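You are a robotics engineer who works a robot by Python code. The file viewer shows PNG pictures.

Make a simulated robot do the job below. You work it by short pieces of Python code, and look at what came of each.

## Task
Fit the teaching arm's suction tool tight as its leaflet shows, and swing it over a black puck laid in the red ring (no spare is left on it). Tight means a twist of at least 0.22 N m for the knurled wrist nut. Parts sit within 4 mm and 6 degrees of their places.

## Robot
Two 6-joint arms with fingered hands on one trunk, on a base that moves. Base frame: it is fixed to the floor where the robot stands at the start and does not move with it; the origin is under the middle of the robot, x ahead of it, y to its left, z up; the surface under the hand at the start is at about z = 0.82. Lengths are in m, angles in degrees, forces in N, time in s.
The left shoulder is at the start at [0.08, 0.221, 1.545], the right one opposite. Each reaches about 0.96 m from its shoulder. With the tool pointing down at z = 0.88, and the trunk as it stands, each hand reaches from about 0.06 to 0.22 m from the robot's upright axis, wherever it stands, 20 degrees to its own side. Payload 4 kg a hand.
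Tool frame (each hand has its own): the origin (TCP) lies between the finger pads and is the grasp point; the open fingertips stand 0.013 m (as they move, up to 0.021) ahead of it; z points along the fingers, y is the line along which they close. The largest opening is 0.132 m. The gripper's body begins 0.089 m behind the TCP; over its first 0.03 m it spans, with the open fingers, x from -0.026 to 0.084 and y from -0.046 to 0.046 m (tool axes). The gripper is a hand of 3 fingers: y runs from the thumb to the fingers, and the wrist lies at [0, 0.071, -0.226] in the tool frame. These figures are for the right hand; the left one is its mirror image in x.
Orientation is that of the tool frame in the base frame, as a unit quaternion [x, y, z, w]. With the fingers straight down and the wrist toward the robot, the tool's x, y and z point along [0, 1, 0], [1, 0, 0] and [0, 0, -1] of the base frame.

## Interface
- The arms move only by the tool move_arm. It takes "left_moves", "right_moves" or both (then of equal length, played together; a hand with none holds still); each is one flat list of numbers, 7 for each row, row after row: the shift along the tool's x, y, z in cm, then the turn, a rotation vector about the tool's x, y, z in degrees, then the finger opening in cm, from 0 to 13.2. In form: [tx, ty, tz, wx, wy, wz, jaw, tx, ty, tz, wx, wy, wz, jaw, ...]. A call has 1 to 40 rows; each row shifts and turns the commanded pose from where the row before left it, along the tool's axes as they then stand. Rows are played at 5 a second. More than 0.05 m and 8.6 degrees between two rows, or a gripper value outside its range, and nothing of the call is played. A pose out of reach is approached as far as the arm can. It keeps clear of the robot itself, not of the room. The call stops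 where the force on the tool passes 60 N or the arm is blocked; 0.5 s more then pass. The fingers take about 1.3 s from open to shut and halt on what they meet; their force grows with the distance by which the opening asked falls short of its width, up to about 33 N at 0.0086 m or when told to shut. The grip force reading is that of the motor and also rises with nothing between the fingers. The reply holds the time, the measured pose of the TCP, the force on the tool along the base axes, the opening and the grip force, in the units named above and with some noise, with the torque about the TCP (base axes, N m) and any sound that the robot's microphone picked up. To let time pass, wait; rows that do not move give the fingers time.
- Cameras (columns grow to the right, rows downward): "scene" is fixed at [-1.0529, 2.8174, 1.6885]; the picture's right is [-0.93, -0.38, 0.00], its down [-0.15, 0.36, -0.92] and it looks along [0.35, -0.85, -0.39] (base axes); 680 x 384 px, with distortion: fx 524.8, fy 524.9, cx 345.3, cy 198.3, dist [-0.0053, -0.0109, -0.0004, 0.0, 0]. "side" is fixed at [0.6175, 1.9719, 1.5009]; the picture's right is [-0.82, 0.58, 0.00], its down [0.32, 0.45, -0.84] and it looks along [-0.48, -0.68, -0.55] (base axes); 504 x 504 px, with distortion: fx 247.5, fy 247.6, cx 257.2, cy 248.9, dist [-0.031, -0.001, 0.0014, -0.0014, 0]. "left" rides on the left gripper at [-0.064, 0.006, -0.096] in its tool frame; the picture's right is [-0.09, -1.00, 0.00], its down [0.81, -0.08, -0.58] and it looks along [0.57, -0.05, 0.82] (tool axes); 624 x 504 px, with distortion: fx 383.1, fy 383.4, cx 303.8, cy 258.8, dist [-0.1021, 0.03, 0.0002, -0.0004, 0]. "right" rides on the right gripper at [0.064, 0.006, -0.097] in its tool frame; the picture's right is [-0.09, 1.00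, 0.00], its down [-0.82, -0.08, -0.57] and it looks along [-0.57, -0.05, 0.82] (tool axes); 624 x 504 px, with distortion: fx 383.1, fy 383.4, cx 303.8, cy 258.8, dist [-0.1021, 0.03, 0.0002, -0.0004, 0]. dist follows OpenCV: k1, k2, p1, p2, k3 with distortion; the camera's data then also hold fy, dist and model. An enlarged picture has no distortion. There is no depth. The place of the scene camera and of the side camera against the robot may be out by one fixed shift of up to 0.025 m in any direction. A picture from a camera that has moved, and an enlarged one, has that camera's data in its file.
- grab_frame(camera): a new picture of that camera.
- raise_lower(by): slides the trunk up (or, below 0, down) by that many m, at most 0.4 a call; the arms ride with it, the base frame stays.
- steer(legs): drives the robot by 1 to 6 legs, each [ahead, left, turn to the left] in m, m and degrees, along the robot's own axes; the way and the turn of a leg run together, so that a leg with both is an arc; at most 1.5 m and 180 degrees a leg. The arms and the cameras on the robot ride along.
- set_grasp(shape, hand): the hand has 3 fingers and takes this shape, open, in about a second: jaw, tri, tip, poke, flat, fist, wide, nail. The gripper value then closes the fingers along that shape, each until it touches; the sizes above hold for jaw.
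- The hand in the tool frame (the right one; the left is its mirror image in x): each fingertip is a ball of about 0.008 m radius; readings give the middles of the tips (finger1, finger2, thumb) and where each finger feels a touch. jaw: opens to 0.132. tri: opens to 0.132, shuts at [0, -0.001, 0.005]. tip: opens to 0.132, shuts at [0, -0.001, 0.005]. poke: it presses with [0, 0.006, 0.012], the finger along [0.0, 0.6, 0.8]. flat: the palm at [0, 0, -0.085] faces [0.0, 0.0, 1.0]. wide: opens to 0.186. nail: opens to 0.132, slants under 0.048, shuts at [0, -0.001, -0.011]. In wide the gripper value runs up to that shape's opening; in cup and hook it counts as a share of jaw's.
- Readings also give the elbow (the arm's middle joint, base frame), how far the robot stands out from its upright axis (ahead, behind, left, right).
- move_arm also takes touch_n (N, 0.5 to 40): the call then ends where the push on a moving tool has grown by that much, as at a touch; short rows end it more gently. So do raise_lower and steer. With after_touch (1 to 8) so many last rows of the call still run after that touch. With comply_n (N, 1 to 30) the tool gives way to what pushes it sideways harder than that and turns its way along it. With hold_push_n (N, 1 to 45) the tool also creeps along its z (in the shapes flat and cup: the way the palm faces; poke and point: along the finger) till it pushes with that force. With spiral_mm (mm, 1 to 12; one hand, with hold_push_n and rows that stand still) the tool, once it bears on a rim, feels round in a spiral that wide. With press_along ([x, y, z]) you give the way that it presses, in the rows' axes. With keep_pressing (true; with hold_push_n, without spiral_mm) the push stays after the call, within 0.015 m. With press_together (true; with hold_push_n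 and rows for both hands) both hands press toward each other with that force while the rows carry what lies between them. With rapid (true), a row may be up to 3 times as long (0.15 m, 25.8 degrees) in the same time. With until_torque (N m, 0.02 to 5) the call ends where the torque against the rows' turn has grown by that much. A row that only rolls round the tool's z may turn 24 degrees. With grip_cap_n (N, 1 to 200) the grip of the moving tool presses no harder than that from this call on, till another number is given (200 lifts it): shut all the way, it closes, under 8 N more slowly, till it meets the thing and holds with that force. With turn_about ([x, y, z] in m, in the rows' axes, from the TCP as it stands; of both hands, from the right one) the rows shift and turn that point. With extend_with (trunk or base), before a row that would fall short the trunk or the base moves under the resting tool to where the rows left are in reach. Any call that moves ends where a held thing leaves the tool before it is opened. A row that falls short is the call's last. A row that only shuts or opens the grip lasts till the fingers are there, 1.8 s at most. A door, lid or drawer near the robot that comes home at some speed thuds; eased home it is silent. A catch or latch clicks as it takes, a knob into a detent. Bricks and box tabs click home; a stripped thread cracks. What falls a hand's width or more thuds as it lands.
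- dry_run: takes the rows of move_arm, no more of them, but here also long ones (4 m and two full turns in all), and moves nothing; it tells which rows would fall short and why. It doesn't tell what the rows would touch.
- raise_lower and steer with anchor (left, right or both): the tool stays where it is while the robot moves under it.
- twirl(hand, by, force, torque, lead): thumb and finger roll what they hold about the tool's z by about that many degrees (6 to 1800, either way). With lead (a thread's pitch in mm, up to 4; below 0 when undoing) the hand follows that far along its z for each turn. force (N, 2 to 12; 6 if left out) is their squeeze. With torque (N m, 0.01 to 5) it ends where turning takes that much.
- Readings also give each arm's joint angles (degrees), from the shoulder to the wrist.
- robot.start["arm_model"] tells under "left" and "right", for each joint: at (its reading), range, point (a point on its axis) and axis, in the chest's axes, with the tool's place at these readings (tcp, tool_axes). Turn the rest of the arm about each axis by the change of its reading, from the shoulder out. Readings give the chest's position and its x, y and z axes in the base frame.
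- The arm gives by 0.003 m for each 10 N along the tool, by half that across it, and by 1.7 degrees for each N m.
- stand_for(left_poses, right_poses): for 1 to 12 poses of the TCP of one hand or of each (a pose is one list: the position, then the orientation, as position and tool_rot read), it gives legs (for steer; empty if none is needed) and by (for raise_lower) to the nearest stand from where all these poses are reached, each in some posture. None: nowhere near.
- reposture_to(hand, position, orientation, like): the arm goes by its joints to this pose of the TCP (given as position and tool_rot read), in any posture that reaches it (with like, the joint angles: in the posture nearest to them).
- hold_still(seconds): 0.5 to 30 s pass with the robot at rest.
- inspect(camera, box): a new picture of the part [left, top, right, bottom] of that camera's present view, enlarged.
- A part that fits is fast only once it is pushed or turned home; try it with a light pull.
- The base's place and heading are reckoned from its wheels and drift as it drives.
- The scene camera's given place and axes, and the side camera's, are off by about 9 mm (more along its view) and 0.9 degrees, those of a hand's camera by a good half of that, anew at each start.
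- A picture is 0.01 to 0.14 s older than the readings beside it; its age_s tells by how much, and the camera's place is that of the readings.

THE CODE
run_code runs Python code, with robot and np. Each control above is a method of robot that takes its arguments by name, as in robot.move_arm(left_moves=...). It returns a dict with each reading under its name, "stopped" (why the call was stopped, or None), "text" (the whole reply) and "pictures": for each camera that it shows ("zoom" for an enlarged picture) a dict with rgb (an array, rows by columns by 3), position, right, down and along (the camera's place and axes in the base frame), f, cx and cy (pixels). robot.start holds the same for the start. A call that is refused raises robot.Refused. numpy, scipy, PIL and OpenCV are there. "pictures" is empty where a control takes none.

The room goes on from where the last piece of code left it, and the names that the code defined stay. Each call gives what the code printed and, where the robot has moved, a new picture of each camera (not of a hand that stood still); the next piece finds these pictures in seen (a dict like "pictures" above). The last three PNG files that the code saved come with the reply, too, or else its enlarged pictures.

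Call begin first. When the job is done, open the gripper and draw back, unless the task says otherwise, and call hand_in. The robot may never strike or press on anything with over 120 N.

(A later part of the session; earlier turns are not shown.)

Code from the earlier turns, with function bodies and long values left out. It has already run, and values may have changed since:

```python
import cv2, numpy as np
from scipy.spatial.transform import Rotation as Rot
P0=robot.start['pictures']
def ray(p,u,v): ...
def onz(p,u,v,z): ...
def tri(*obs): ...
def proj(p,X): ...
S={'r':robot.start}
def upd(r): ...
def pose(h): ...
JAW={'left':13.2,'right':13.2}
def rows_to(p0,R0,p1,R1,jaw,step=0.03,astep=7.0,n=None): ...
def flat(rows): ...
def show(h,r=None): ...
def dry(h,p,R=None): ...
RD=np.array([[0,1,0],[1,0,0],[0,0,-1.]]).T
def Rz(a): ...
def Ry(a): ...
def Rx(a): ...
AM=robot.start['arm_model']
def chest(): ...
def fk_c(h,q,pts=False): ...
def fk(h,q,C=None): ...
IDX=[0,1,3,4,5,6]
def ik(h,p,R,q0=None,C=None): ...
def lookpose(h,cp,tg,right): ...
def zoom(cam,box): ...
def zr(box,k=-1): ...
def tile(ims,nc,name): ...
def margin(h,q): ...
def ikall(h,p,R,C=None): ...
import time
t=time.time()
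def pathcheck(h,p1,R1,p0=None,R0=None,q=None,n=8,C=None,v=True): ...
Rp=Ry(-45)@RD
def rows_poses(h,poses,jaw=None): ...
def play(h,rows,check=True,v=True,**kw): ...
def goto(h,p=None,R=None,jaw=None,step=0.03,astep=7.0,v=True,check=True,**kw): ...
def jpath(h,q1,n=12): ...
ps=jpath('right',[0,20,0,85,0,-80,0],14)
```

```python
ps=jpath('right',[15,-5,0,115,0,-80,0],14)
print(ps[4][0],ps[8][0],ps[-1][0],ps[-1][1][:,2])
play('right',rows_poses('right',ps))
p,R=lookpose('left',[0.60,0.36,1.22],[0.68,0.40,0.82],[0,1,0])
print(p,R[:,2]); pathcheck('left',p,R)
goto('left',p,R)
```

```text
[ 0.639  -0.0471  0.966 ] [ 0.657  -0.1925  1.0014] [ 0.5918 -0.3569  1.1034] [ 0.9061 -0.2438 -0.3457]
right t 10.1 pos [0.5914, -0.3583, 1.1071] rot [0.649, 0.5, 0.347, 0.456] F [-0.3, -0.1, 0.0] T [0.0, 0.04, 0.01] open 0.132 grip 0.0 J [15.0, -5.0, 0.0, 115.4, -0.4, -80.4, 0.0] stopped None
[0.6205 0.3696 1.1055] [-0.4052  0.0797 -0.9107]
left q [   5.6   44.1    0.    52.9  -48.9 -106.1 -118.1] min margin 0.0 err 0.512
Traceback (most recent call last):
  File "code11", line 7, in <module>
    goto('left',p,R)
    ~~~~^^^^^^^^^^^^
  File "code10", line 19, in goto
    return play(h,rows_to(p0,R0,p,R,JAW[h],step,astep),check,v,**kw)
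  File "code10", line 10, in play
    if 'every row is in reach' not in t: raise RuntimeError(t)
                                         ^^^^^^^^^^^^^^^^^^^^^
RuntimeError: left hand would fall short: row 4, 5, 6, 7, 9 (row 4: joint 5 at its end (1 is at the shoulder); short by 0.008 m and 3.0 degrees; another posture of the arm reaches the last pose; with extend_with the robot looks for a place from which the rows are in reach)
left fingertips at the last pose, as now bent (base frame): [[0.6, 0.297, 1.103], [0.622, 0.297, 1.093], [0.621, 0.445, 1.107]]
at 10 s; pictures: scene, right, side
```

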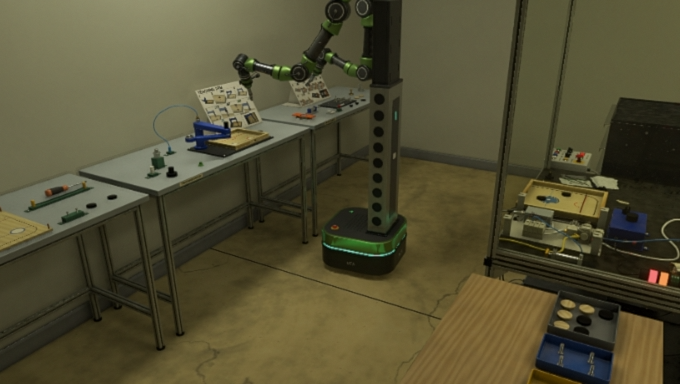

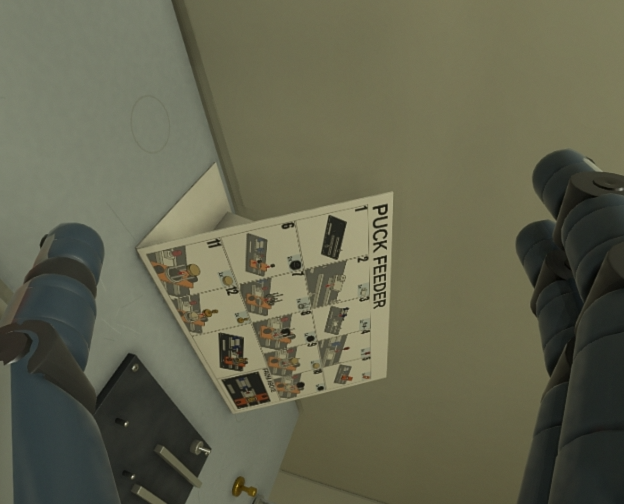

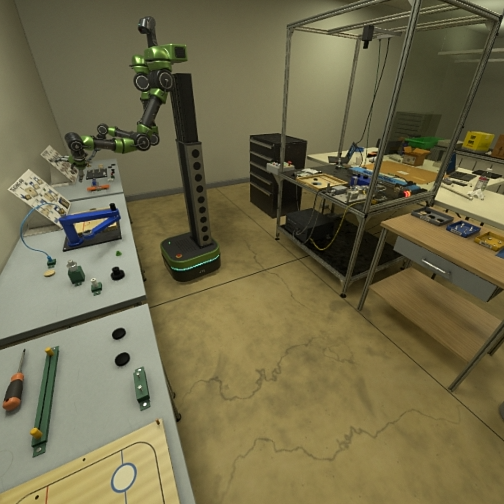

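```python
def jgoto(h,p,R,q0=None,n=None,go=True,zmin=0.0,**kw):
    p=np.array(p,float)
    p0,R0=pose(h); qc=np.array(S['r'][h+'_joint angles']); pf,Rf=fk(h,qc)
    q,e=ik(h,p,R,q0)
    if e>0.05: raise RuntimeError(f'ik {q} {e}')
    n=n or max(2,int(np.abs(q-qc).max()/6))
    ps=jpath(h,q,n)
    # blend the model's error out
    dp=p-ps[-1][0]; rv=Rot.from_matrix(R@ps[-1][1].T).as_rotvec()
    ps=[(a+dp*(i+1)/n,Rot.from_rotvec(rv*(i+1)/n).as_matrix()@b) for i,(a,b) in enumerate(ps)]
    A=np.array([a for a,b in ps]); print('q',q,'path min',A.min(0),'max',A.max(0))
    if A[:,2].min()<zmin: raise RuntimeError('too low')
    if go: return play(h,rows_poses(h,ps),**kw)
p,R=lookpose('left',[0.60,0.36,1.22],[0.70,0.40,0.82],[-0.4,1,0])
r=jgoto('left',p,R,zmin=1.05)
```

```text
q [   9.7   48.6    0.    46.8  -39.5 -113.9 -101.1] path min [0.6267 0.2033 1.0638] max [0.6912 0.3687 1.1067]
left t 13.0 pos [0.6247, 0.3672, 1.1061] rot [0.974, 0.142, -0.17, 0.041] F [0.1, 0.3, 0.0] T [0.01, -0.02, 0.02] open 0.1321 grip 0.0 J [9.6, 46.5, 0.0, 51.2, -40.1, -115.6, -102.3] stopped None
at 13 s; pictures: scene, left, side
```

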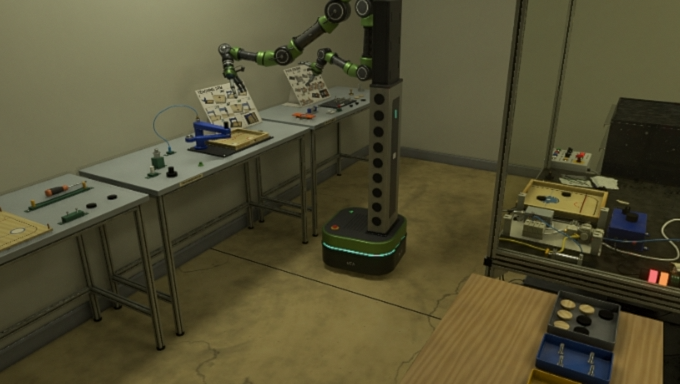

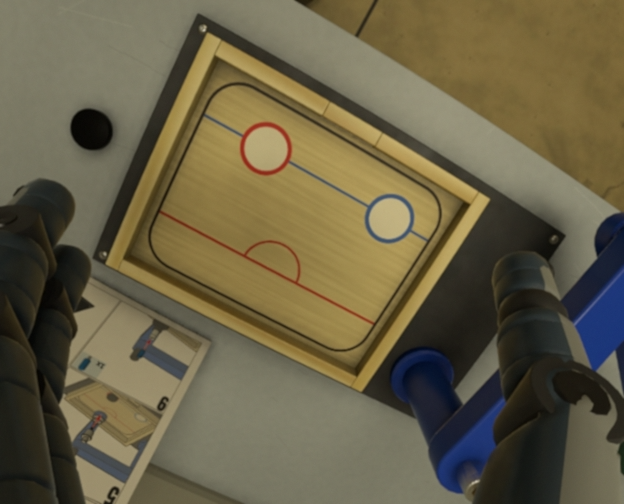

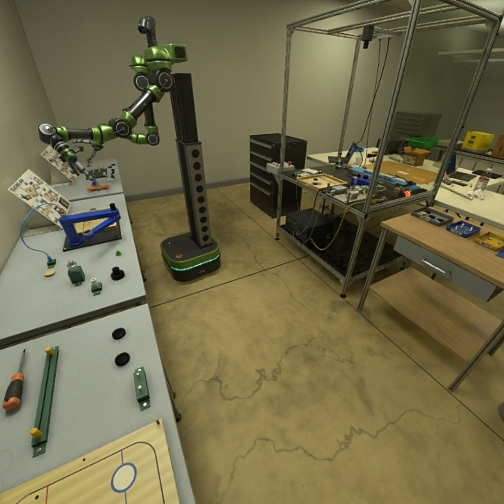

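```python
V1=seen['left']
for n,uv in [('puck',(91,129)),('red',(266,148)),('blue',(389,218)),('s1',(203,29)),('s2',(554,239)),('s3',(103,255)),('edge',(295,0)),('edge',(610,212))]:
    print(n,onz(V1,*uv,0.82))
print(tri((V1,266,148),(P0['left'],577,318)),tri((V1,389,218),(P0['left'],469,420)),tri((V1,103,255),(P0['left'],384,84)))
q=[10,-15,0,140,0,-85,0]
print(fk('left',q))
ps=jpath('left',q,18)
for a,b in ps[::2]: print(a,b[:,2])
print(robot.dry_run(left_moves=flat(rows_poses('left',ps)))['text'])
```

```text
puck [0.6521 0.1426 0.82  ]
red [0.6053 0.3176 0.82  ]
blue [0.6234 0.4628 0.82  ]
s1 [0.5225 0.221  0.82  ]
s2 [0.5734 0.6449 0.82  ]
s3 [0.7771 0.1891 0.82  ]
edge [0.4664 0.2938 0.82  ]
edge [0.5217 0.6906 0.82  ]
(array([0.5999, 0.3175, 0.8459]), [0.0056, 0.0056]) (array([0.6211, 0.4552, 0.8474]), [0.0006, 0.0006]) (array([0.7641, 0.1992, 0.8446]), [0.0018, 0.0018])
(array([0.523 , 0.2982, 1.2301]), array([[-0.1737,  0.1703,  0.97  ],
       [ 0.9848,  0.0294,  0.1713],
       [ 0.0007,  0.985 , -0.1728]]))
[0.6314 0.3636 1.0898] [-0.2123 -0.1294 -0.9686]
[0.6425 0.3557 1.0662] [ 0.0082 -0.1294 -0.9916]
[0.6495 0.3469 1.0549] [ 0.2258 -0.1238 -0.9663]
[0.6508 0.338  1.0559] [ 0.4285 -0.1099 -0.8968]
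[0.6452 0.3292 1.0684] [ 0.6058 -0.0852 -0.791 ]
[0.632  0.3211 1.0912] [ 0.7502 -0.0482 -0.6595]
[0.611  0.3139 1.1226] [ 0.8573  0.0014 -0.5148]
[0.5825 0.3077 1.1609] [ 0.9269  0.0628 -0.37  ]
[0.5472 0.3021 1.2042] [ 0.9622  0.1332 -0.2374]
every row is in reach
left fingertips at the last pose, as now bent (base frame): [[0.546, 0.293, 1.301], [0.542, 0.317, 1.301], [0.518, 0.3, 1.154]]
at 13 s; pictures: scene, side
```

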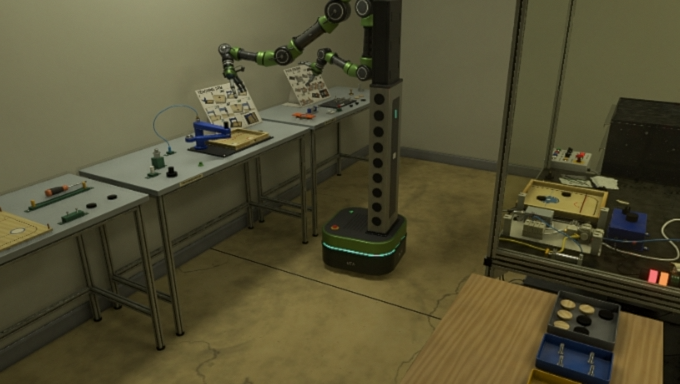

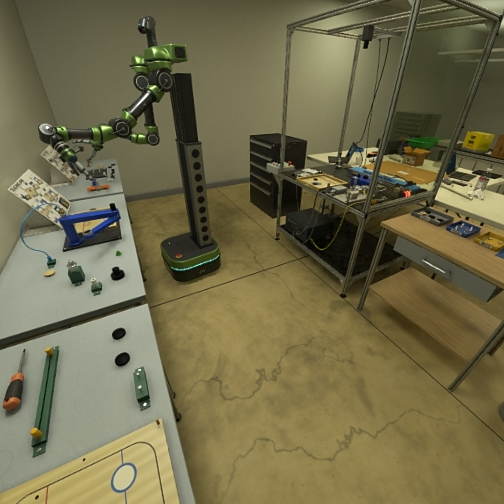

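```python
play('left',rows_poses('left',ps))
r=upd(robot.steer(legs=[[0.0,0.44,0],[0.08,0,0],[0,0,-7]]))
print(r['text'])
```

```text
left t 17.4 pos [0.5262, 0.2996, 1.2279] rot [0.492, 0.589, 0.491, 0.412] F [-0.3, 0.8, 0.7] T [-0.03, 0.01, 0.0] open 0.1321 grip 0.1 J [10.2, -14.9, 0.0, 139.9, 0.1, -85.1, 0.0] stopped None
clock: 22.3
left_position: [0.6347, 0.6774, 1.2292]
left_tool_rot: [0.524, 0.56, 0.468, 0.439]
left_ft_force: [0.4, 0.1, 0.7]
left_torque: [0.02, 0.01, -0.04]
left_opening: 0.1321
left_grip_force: 0.1
left_shape: jaw
left_fingertips: [[-0.0119, 0.074, 0.0042], [0.0117, 0.0743, 0.0052], [-0.0003, -0.0748, 0.0042]]
left_joint angles: [10.2, -15.0, 0.0, 140.0, 0.2, -85.0, -0.1]
left_elbow: [0.1213, 0.6427, 1.1734]
right_position: [0.6271, 0.0135, 1.1072]
right_tool_rot: [0.676, 0.462, 0.322, 0.474]
right_ft_force: [-0.8, 0.2, -0.7]
right_torque: [0.02, -0.02, -0.02]
right_opening: 0.132
right_grip_force: 0.0
right_shape: jaw
right_fingertips: [[0.0115, 0.0734, 0.0046], [-0.0127, 0.0744, 0.0055], [0.001, -0.0757, 0.004]]
right_joint angles: [15.1, -5.0, 0.0, 115.3, -0.1, -80.4, -0.1]
right_elbow: [0.1409, 0.2066, 1.1676]
trunk travel left (down, up): [-0.798, 0.042]
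robot x, y, heading: [0.0792, 0.4332, -6.1]
stands out: [0.634, 0.29, 0.324, 0.387]
chest position: [0.0815, 0.4347, 1.5461]
chest axes: [[0.994, -0.1098, -0.0015], [0.1098, 0.994, -0.0001], [0.0015, -0.0001, 1.0]]
at 22 s; pictures: scene, right, left, side
```

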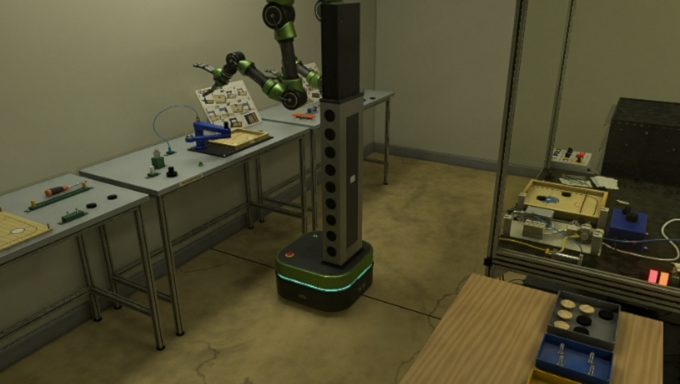

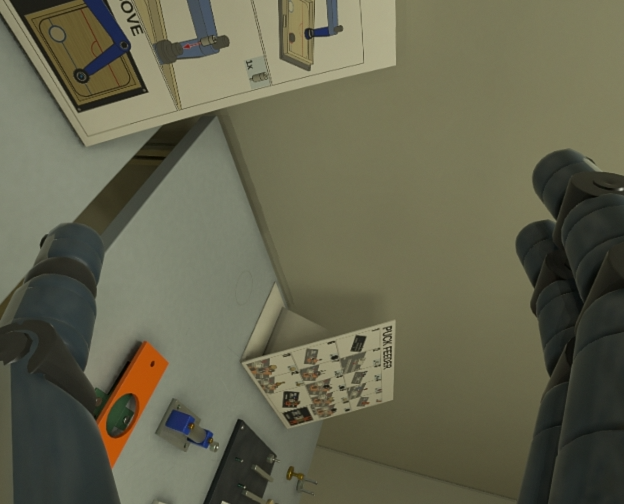

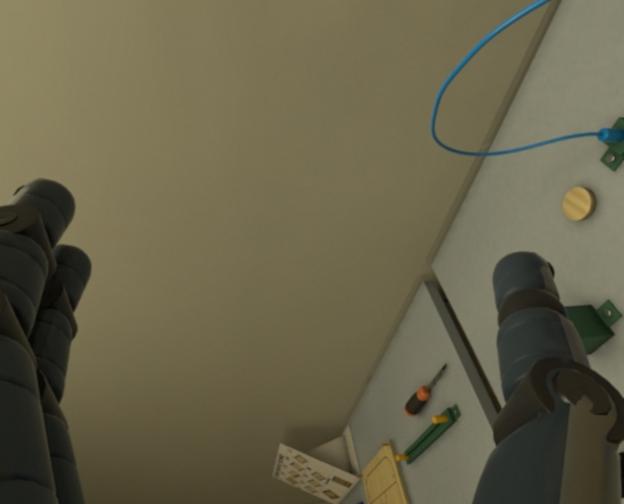

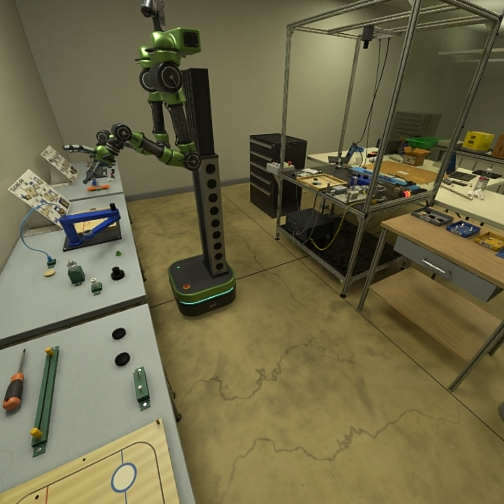

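```python
print(fk('left',S['r']['left_joint angles'])[0],pose('left')[0])
def ik1(h,p,R,q0s=None):
    best=None
    for q0 in q0s or ([0,20,0,70,-30,-70,-100],[0,20,0,70,30,-70,100],[0,20,0,70,0,-70,0]):
        q,e=ik(h,np.array(p,float),R,q0)
        if e<0.05: return q[IDX].round().astype(int).tolist()
    return None
for n,p in [('plug',[0.885,0.70,0.86]),('stem',[0.79,0.87,0.91]),('stemup',[0.79,0.87,1.03]),('filter',[0.73,0.98,0.86]),('nut',[0.64,0.95,0.85]),('cup',[0.6,0.77,0.84]),('wrist',[0.6,0.32,0.97]),('wristup',[0.6,0.32,1.08])]:
    print(n,[(y,ik1('left',p,Rz(y)@RD)) for y in(-170,-150,-120,-90,90,130)])
```

```text
[0.6309 0.6746 1.2317] [0.6347 0.6774 1.2292]
plug [(-170, None), (-150, None), (-120, None), (-90, None), (90, None), (130, None)]
stem [(-170, [28, 40, 31, 14, -32, 159]), (-150, [25, 40, 31, -13, -32, -160]), (-120, None), (-90, None), (90, None), (130, None)]
stemup [(-170, [28, 33, 64, 9, -58, 166]), (-150, [25, 33, 64, -8, -58, -167]), (-120, [22, 36, 58, -29, -66, -131]), (-90, [20, 44, 44, -39, -80, -100]), (90, None), (130, [33, 44, 44, -141, 80, -81])]
filter [(-170, None), (-150, None), (-120, None), (-90, None), (90, None), (130, None)]
nut [(-170, [43, 21, 52, 27, -40, 137]), (-150, None), (-120, [36, 22, 51, -30, -41, -133]), (-90, [33, 28, 40, -43, -57, -96]), (90, None), (130, None)]
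cup [(-170, [24, 0, 78, 8, -39, 168]), (-150, [20, 1, 78, -16, -40, -156]), (-120, [16, 4, 74, -37, -56, -114]), (-90, [14, 10, 67, -41, -75, -87]), (90, [31, 17, 56, -144, 92, -120]), (130, [32, 8, 68, -139, 71, -88])]
wrist [(-170, [-38, 16, 80, -33, -73, -123]), (-150, [-39, 20, 74, -39, -84, -104]), (-120, [-39, 27, 64, -39, -100, -79]), (-90, [-37, 33, 53, -30, -113, -52]), (90, [-25, 17, 78, 35, -75, 118]), (130, [-30, 12, 85, 11, -59, 164])]
wristup [(-170, [-38, 19, 95, -31, -88, -132]), (-150, [-39, 22, 90, -39, -98, -115]), (-120, [-39, 28, 81, -43, -114, -91]), (-90, None), (90, [-25, 20, 94, 34, -90, 128]), (130, [-30, 15, 100, 9, -76, 167])]
at 22 s; pictures: none, as the robot has not moved
```

```python
def ik1(h,p,R,q0s=None,dz=0):
    c,A=chest(); C=(c+np.array([0,0,dz]),A)
    for q0 in q0s or ([0,20,0,70,-30,-70,-100],[0,20,0,70,30,-70,100],[0,20,0,70,0,-70,0]):
        q,e=ik(h,np.array(p,float),R,q0,C)
        if e<0.05: return q[IDX].round().astype(int).tolist()
    return None
for n,p in [('plug',[0.885,0.70,0.86]),('stem',[0.79,0.87,0.91]),('filter',[0.73,0.98,0.86]),('nut',[0.64,0.95,0.85]),('cup',[0.6,0.77,0.84])]:
    print(n,[(y,ik1('left',p,Rz(y)@RD,dz=-0.12)) for y in(-150,-120,-90)])
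p=[0.60,0.85,1.08];R=Rz(-110)@RD
r=jgoto('left',p,R,q0=[0,20,0,70,-30,-70,-100],go=False)
```

```text
plug [(-150, None), (-120, None), (-90, None)]
stem [(-150, [25, 33, 64, -8, -58, -167]), (-120, [22, 36, 58, -29, -66, -131]), (-90, [20, 44, 44, -39, -80, -100])]
filter [(-150, None), (-120, [34, 34, 53, -25, -55, -140]), (-90, [32, 41, 40, -39, -68, -105])]
nut [(-150, None), (-120, [36, 17, 79, -22, -62, -145]), (-90, [33, 21, 72, -36, -76, -114])]
cup [(-150, [20, -2, 101, -12, -60, -162]), (-120, [16, 1, 97, -31, -73, -127]), (-90, [14, 6, 91, -40, -91, -100])]
q [  25.7    9.2    0.   107.9  -29.8  -89.3 -136.6] path min [0.6    0.6785 1.08  ] max [0.6682 0.85   1.2238]
at 22 s; pictures: none, as the robot has not moved
```

```python
r=upd(robot.steer(legs=[[0.06,0,0]])); print(r['stopped'],r['robot x, y, heading'],r['left_position'],r['right_position'])
p=[0.62,0.86,1.10];R=Rz(-110)@RD
r=jgoto('left',p,R,q0=[0,20,0,70,-30,-70,-100],go=False)
ps=jpath('left',ik('left',np.array(p),R,[0,20,0,70,-30,-70,-100])[0],10)
for a,b in ps: print(a,b[:,2])
```

```text
None [0.1351, 0.4292, -6.1] [0.689, 0.6715, 1.2288] [0.6819, 0.0092, 1.1083]
q [  29.4    6.5    0.   115.   -28.   -91.7 -141.6] path min [0.62   0.6732 1.0994] max [0.7115 0.86   1.2251]
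[0.7003 0.6759 1.2189] [ 0.9775 -0.0238 -0.2096]
[0.7083 0.6823 1.205 ] [ 0.9548 -0.1054 -0.278 ]
[0.7123 0.6916 1.1881] [ 0.9117 -0.1712 -0.3736]
[0.7122 0.7046 1.1693] [ 0.8458 -0.2157 -0.488 ]
[0.7075 0.7217 1.15  ] [ 0.7556 -0.2356 -0.6112]
[0.6984 0.743  1.1318] [ 0.641  -0.2298 -0.7323]
[0.6848 0.7681 1.1162] [ 0.5035 -0.1997 -0.8406]
[0.6673 0.7966 1.1046] [ 0.3464 -0.1485 -0.9263]
[0.6466 0.8277 1.098 ] [ 0.1752 -0.0806 -0.9812]
[0.6237 0.8607 1.0974] [-0.0033 -0.0011 -1.    ]
at 24 s; pictures: scene, right, left, side
```

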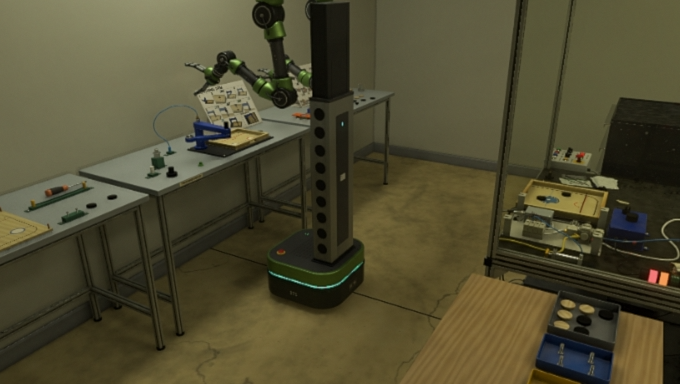

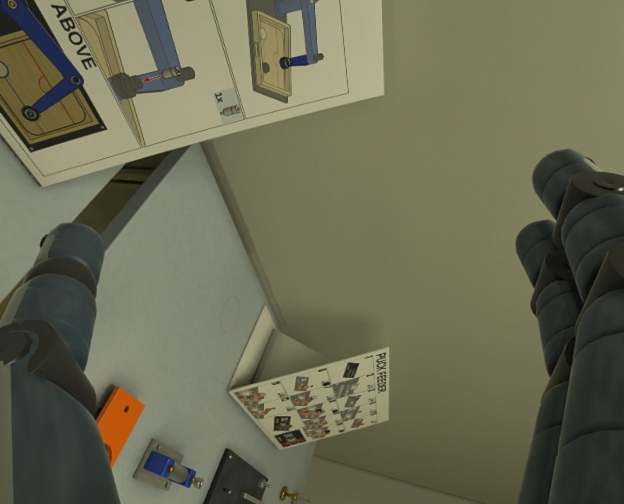

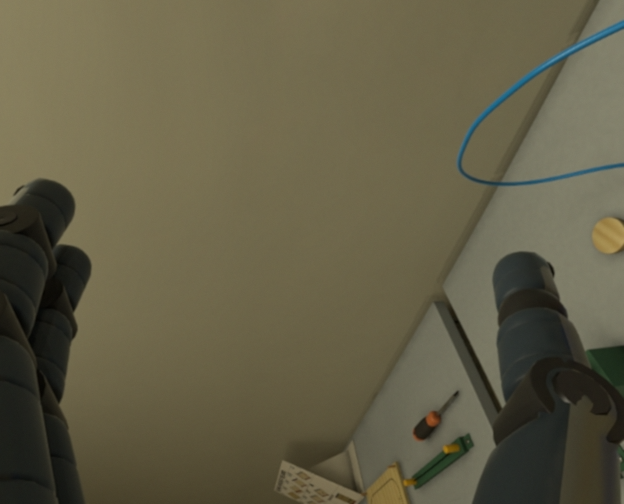

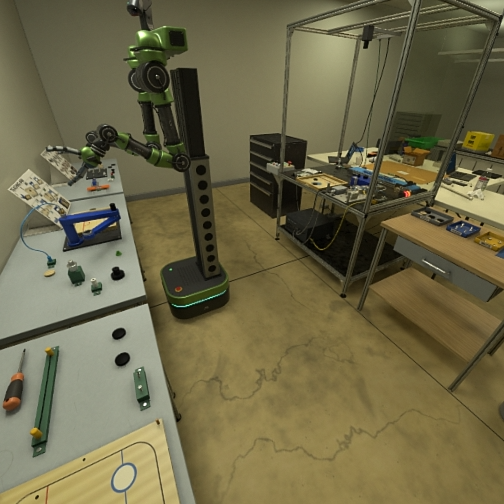

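```python
VIEWS={'left':[],'right':[]}
def snap(h,store=True):
    r=upd(robot.grab_frame(camera=h)) if False else robot.grab_frame(camera=h)
    pic=r['pictures'][h]
    if h+'_position' in r: upd(r)
    if store: VIEWS[h].append(pic)
    return pic
r=jgoto('left',p,R,q0=[0,20,0,70,-30,-70,-100])
rr=robot.grab_frame(camera='left'); print(rr.keys())
A1=snap('left')
```

```text
q [  29.4    6.5    0.   115.   -28.   -91.7 -141.6] path min [0.62   0.6732 1.0994] max [0.7115 0.86   1.2251]
left t 29.6 pos [0.6214, 0.8578, 1.0985] rot [0.985, -0.174, -0.001, 0.0] F [0.5, -0.7, 0.5] T [0.02, -0.01, 0.01] open 0.1321 grip 0.1 J [29.3, 6.1, 0.0, 116.0, -28.1, -92.0, -141.6] stopped None
dict_keys(['stopped', 'text', 'taken', 'pictures'])
at 30 s; pictures: scene, left, side
```

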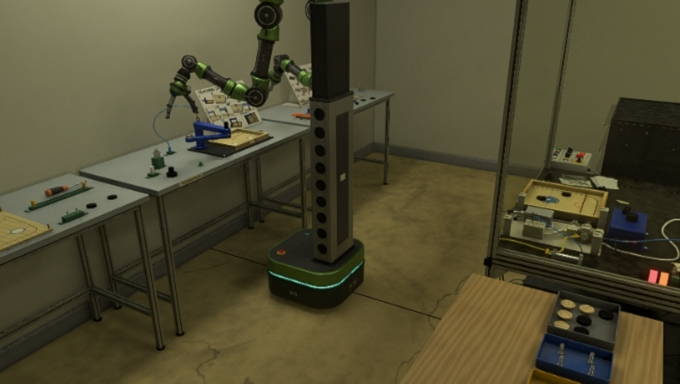

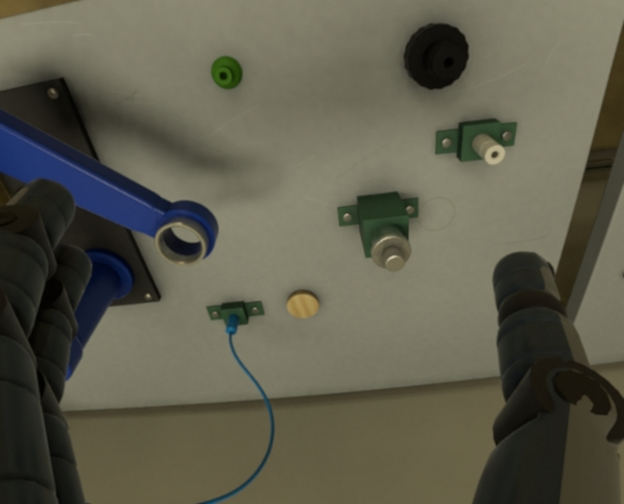

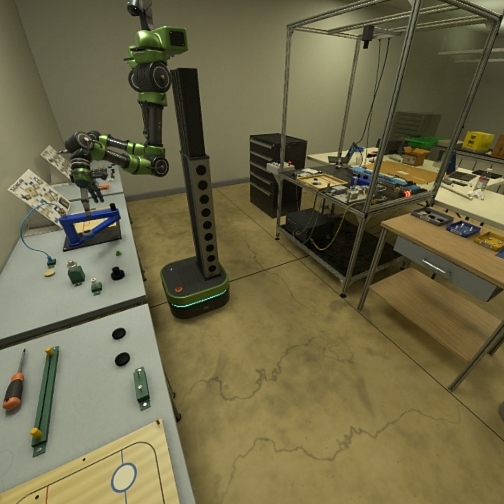

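```python
t=time.time()
def zc(cam,u,v,w=104):
    W,H=(624,504); h=w*H/W
    l=min(max(u-w/2,0),W-w); tp=min(max(v-h/2,0),H-h)
    return zoom(cam,[l,tp,l+w,tp+h])
Z=[zc('left',*a) for a in [(227,72),(437,56),(478,142),(383,230),(186,232),(236,316)]]
tile([z['rgb'] for z in Z],3,'a.png'); print(time.time()-t)
print({k:v for k,v in Z[0].items() if k!='rgb'},{k:v for k,v in A1.items() if k!='rgb'})
```

```text
4.909894943237305
{'position': array([0.5613, 0.8745, 1.1954]), 'right': array([0.2515, 0.9679, 0.0015]), 'down': array([ 0.7925, -0.2067,  0.5738]), 'along': array([ 0.5557, -0.1432, -0.819 ]), 'f': 2084.8, 'cx': 746.9, 'cy': 1302.2, 'age_s': 0.053} {'position': array([0.5613, 0.8745, 1.1954]), 'right': array([0.2515, 0.9679, 0.0015]), 'down': array([ 0.7925, -0.2067,  0.5738]), 'along': array([ 0.5557, -0.1432, -0.819 ]), 'f': 383.1, 'cx': 303.8, 'cy': 258.8, 'fy': 383.4, 'dist': array([-0.1021,  0.03  ,  0.0002, -0.0004,  0.    ]), 'model': 'radial', 'age_s': 0.053}
at 30 s; pictures: a.png
```

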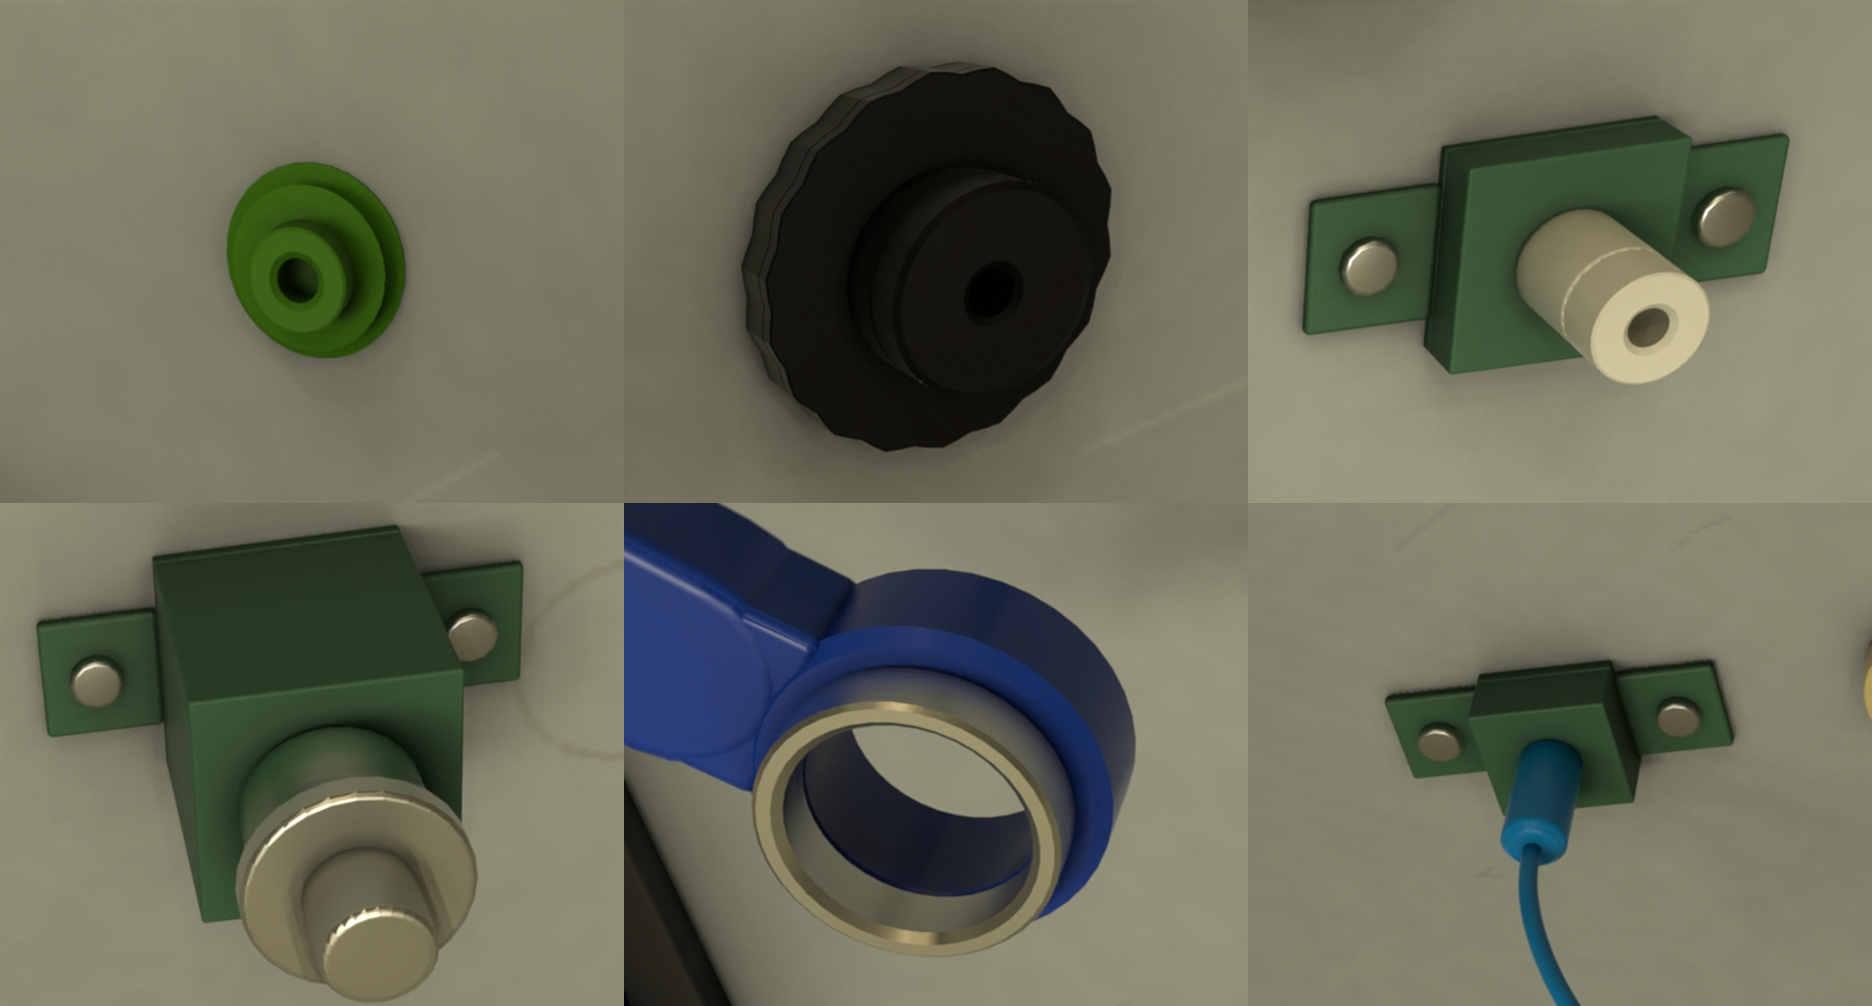

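```python
FE={n:onz(A1,*uv,z) for n,uv,z in [('a1',(446,143),.824),('a2',(507,136),.824),('b1',(346,217),.824),('b2',(410,209),.824),('c1',(214,314),.824),('c2',(255,309),.824),('p1',(53,93),.832),('p2',(148,297),.832),('cup',(227,75),.835),('fil',(494,154),.865)]}
print(FE)
def zat(cam,pic,X,w=104):
    u,v=proj(pic,X)[0]
    if not(10<u<614 and 10<v<494): return None
    return zc(cam,u,v,w)
CV=[]
def collect(h,FE):
    pic=snap(h); d={'pic':pic,'h':h,'z':{},'pose':pose(h)}
    for n,X in FE.items():
        z=zat(h,pic,X)
        if z is not None: d['z'][n]=z
    CV.append(d); return pic
ims=[collect('left',FE)['rgb']]
for p,R in [([0.66,0.97,1.02],Rz(-138)@RD),([0.70,0.93,1.05],Rz(-100)@Rx(25)@RD),([0.62,0.80,1.07],Rz(-62)@RD)]:
    print(R[:,2]); jgoto('left',p,R,go=False)
```

```text
{'a1': array([0.7128, 0.9821, 0.824 ]), 'a2': array([0.7197, 1.0435, 0.824 ]), 'b1': array([0.7706, 0.8687, 0.824 ]), 'b2': array([0.7783, 0.9389, 0.824 ]), 'c1': array([0.8697, 0.6718, 0.824 ]), 'c2': array([0.8747, 0.7277, 0.824 ]), 'p1': array([0.5674, 0.6331, 0.832 ]), 'p2': array([0.8152, 0.6051, 0.832 ]), 'cup': array([0.5984, 0.7958, 0.835 ]), 'fil': array([0.7166, 1.0133, 0.865 ])}
[ 0.  0. -1.]
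Traceback (most recent call last):
  File "code20", line 17, in <module>
    print(R[:,2]); jgoto('left',p,R,go=False)
                   ~~~~~^^^^^^^^^^^^^^^^^^^^^
  File "code12", line 6, in jgoto
    if e>0.05: raise RuntimeError(f'ik {q} {e}')
               ^^^^^^^^^^^^^^^^^^^^^^^^^^^^^^^^^
RuntimeError: ik [  42.8   13.6    0.    91.9   -5.8  -65.7 -172. ] 0.86
at 30 s; pictures: 066_zoom.png, 067_zoom.png, 068_zoom.png
```

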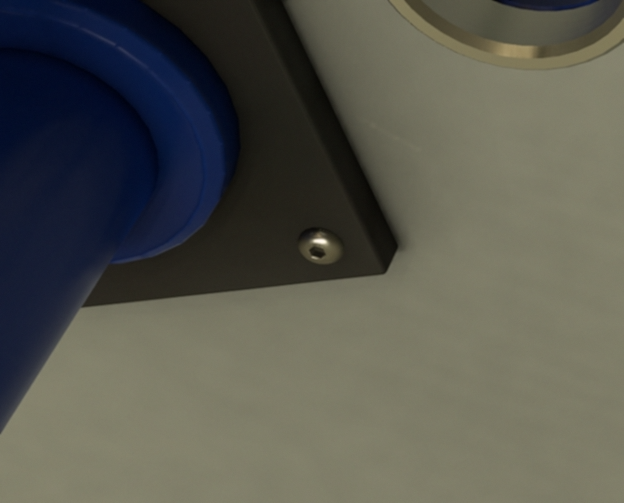

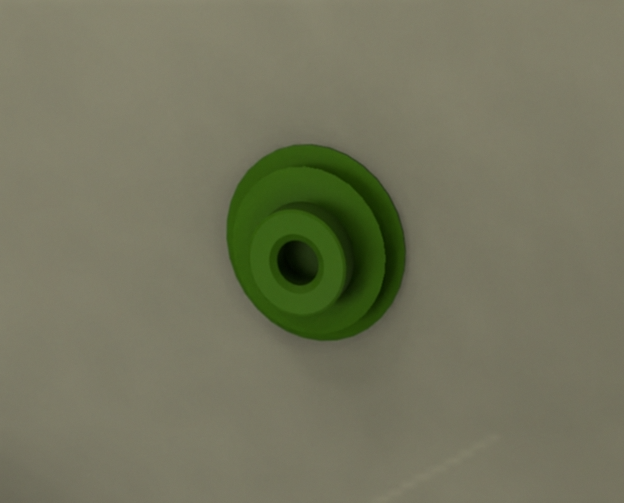

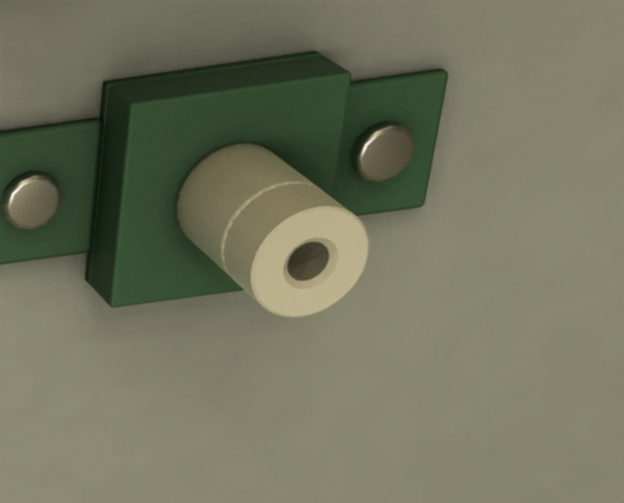

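```python
L=[([0.65,0.98,1.00],Rz(-122)@RD),([0.70,0.93,1.04],Rz(-95)@Rx(-22)@RD),([0.60,0.82,1.06],Rz(-55)@Rx(8)@RD),([0.60,0.95,1.00],Rz(-90)@Rx(18)@RD)]
for p,R in L:
    print(R[:,2]); jgoto('left',p,R,zmin=0.98)
    ims.append(collect('left',FE)['rgb'])
tile(ims,3,'a.png')
```

```text
[ 0.  0. -1.]
q [  43.1   13.7    0.    88.6  -14.9  -65.1 -157.1] path min [0.6339 0.8884 1.    ] max [0.65   0.98   1.0743]
left t 31.4 pos [0.6513, 0.9829, 0.9992] rot [0.961, -0.275, -0.001, 0.004] F [0.0, 0.7, 0.8] T [0.02, -0.02, 0.01] open 0.1321 grip 0.1 J [43.4, 13.8, 0.0, 88.7, -14.4, -65.4, -157.5] stopped None
[-0.3732  0.0326 -0.9272]
q [  27.7   33.3    0.    62.4  -44.8  -92.4 -127.9] path min [0.6603 0.93   0.9977] max [0.7    0.9737 1.04  ]
left t 33.3 pos [0.7003, 0.9301, 1.0405] rot [0.981, -0.042, -0.189, -0.012] F [-0.7, -0.2, 0.5] T [0.0, -0.01, 0.01] open 0.1321 grip 0.0 J [27.6, 31.9, 0.0, 65.2, -45.1, -93.1, -128.5] stopped None
[ 0.114   0.0798 -0.9903]
q [  21.6    3.8    0.   111.   -45.1 -115.   -87.3] path min [0.6    0.82   1.0351] max [0.6909 0.9116 1.06  ]
left t 35.3 pos [0.5982, 0.8202, 1.0612] rot [0.951, 0.299, 0.07, -0.021] F [0.6, 0.4, -0.3] T [0.0, -0.02, 0.02] open 0.1321 grip 0.1 J [21.7, 3.1, 0.0, 112.3, -45.2, -115.0, -87.6] stopped None
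[ 0.309   0.     -0.9511]
q [  45.6   -0.2    0.   103.9  -22.3  -66.4 -120.7] path min [0.6    0.8362 1.    ] max [0.6052 0.95   1.0513]
left t 37.4 pos [0.6022, 0.9489, 1.0001] rot [0.988, 0.0, 0.154, 0.002] F [0.1, 0.7, 0.4] T [0.03, -0.03, -0.05] open 0.1321 grip 0.1 J [45.5, -0.4, 0.0, 104.4, -22.2, -66.9, -120.8] stopped None
at 37 s; pictures: scene, left, side, a.png
```

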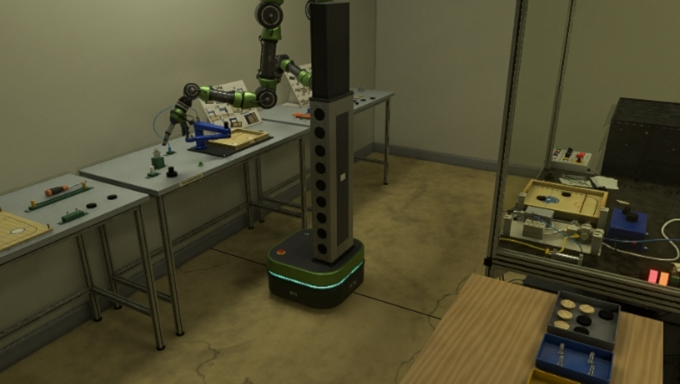

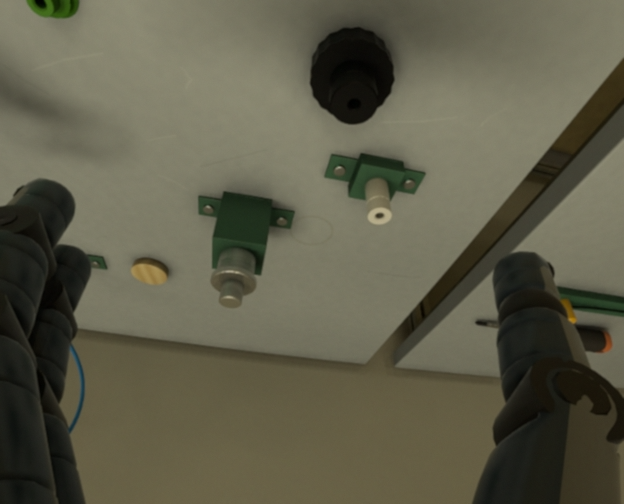

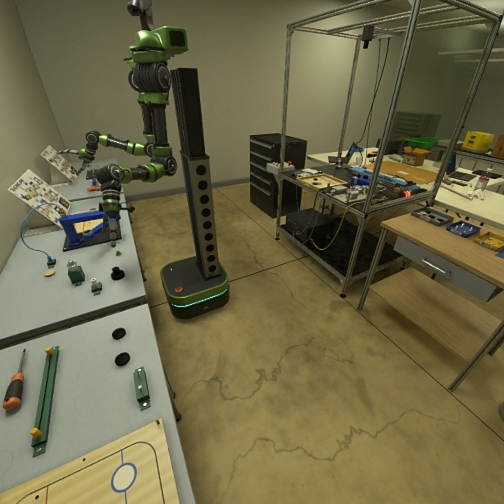

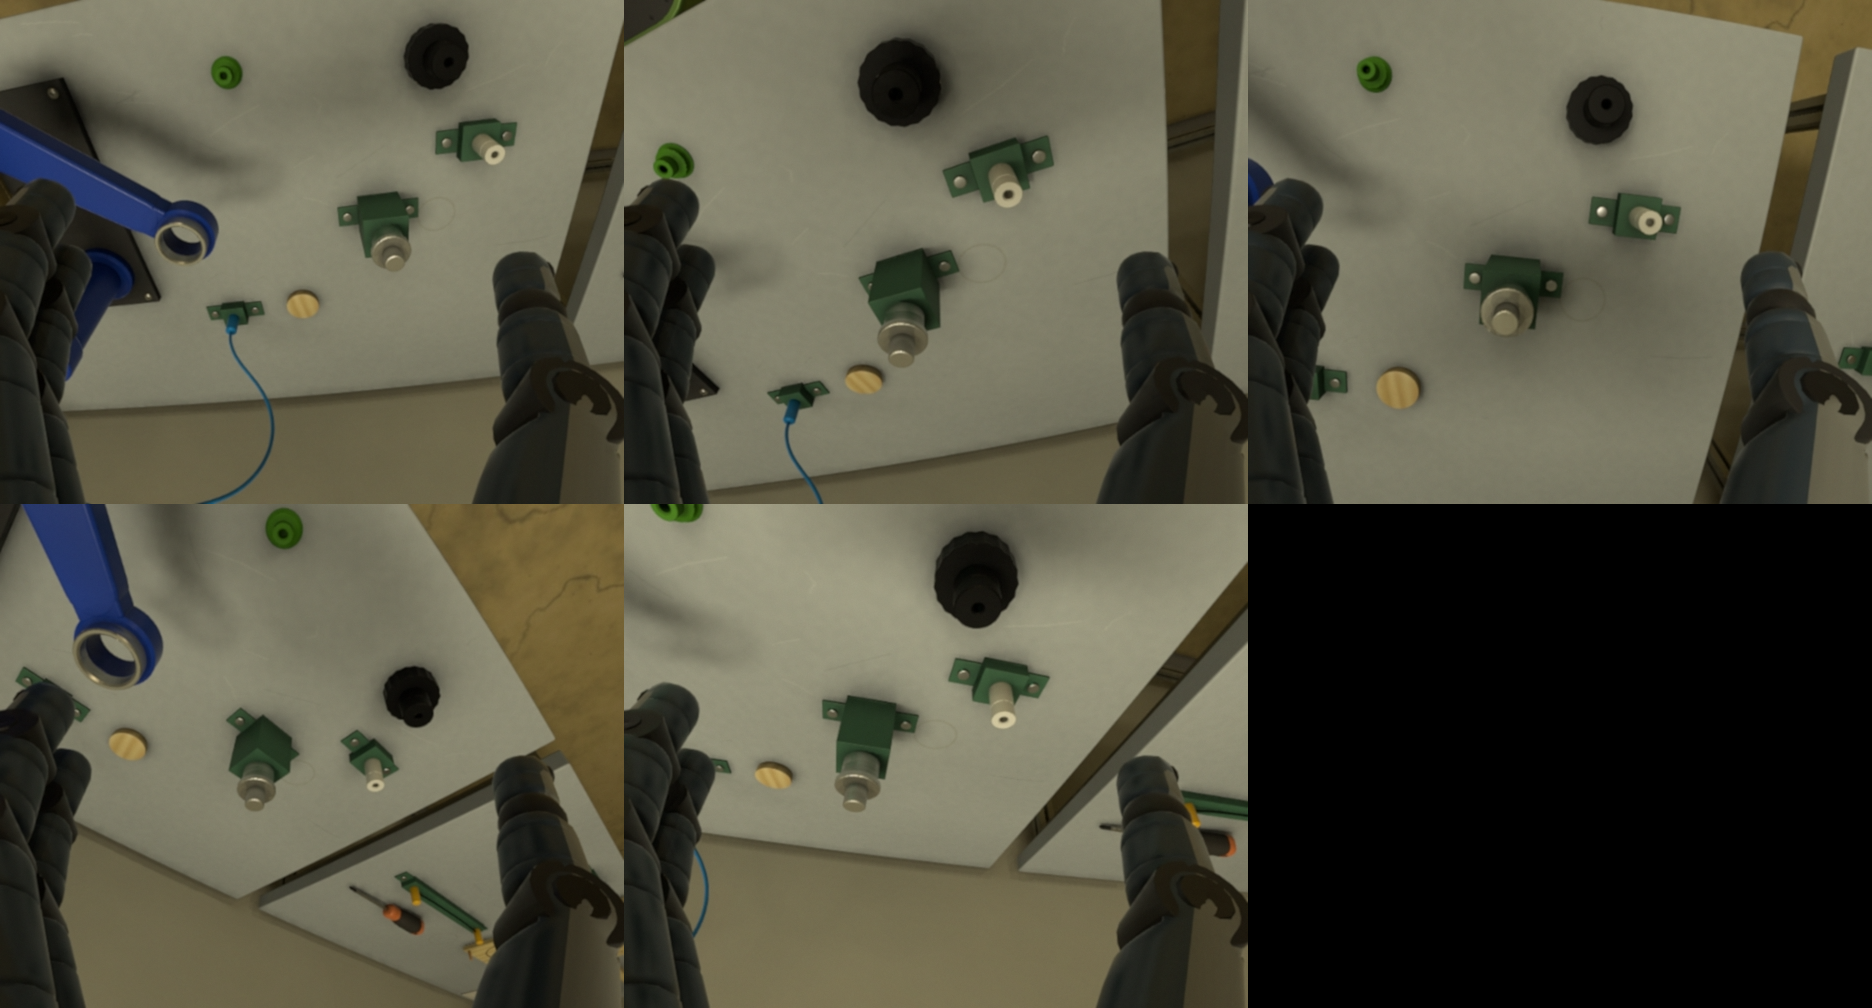

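```python
from scipy import ndimage as ndi
def det_screw(z,uv):
    im=cv2.GaussianBlur(z['rgb'],(0,0),1.2).astype(float)
    g=(im[...,1]-im[...,0])/(im[...,1]+5)>0.14
    holes=ndi.binary_fill_holes(g)&~g
    lab,n=ndi.label(holes); best=None
    for i in range(1,n+1):
        m=lab==i
        if not 500<m.sum()<9000: continue
        c=cv2.findContours(m.astype(np.uint8),0,1)[0][0]; hull=cv2.convexHull(c)
        M=cv2.moments(hull); cc=np.array([M['m10'],M['m01']])/M['m00']
        d=np.linalg.norm(cc-uv)
        if d<110 and (best is None or d<best[0]): best=(d,cc)
    return None if best is None else best[1]
def det_fil(z,uv):
    im=cv2.GaussianBlur(z['rgb'],(0,0),1.2).astype(float).sum(2)
    th=np.percentile(im,99.3)*0.93
    m=ndi.binary_fill_holes(ndi.binary_opening(im>th,iterations=3)); lab,n=ndi.label(m)
    i=1+np.argmax(ndi.sum(m,lab,range(1,n+1)))
    c=cv2.findContours((lab==i).astype(np.uint8),0,1)[0][0]; hull=cv2.convexHull(c);M=cv2.moments(hull)
    return np.array([M['m10'],M['m01']])/M['m00']
OBS=[];mont=[]
for vi,d in enumerate(CV):
    for n in ['a1','a2','b1','b2','c1','c2','fil','cup','p1','p2']:
        z=d['z'].get(n)
        if z is None: mont.append(np.zeros((190,190,3),np.uint8)); continue
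        uv=proj(z,FE[n])[0]
        c=det_fil(z,uv) if n=='fil' else det_screw(z,uv) if n[0] in 'abc' and n!='cup' else None
        im=z['rgb'].copy()
        if c is not None:
            OBS.append((vi,n,c)); cv2.drawMarker(im,tuple(int(round(x)) for x in c),(255,0,0),0,14,1); uv=c
        mont.append(cv2.getRectSubPix(im,(190,190),tuple(float(x) for x in uv)))
tile(mont,10,'a.png'); print(len(OBS))
```

```text
28
at 37 s; pictures: a.png
```

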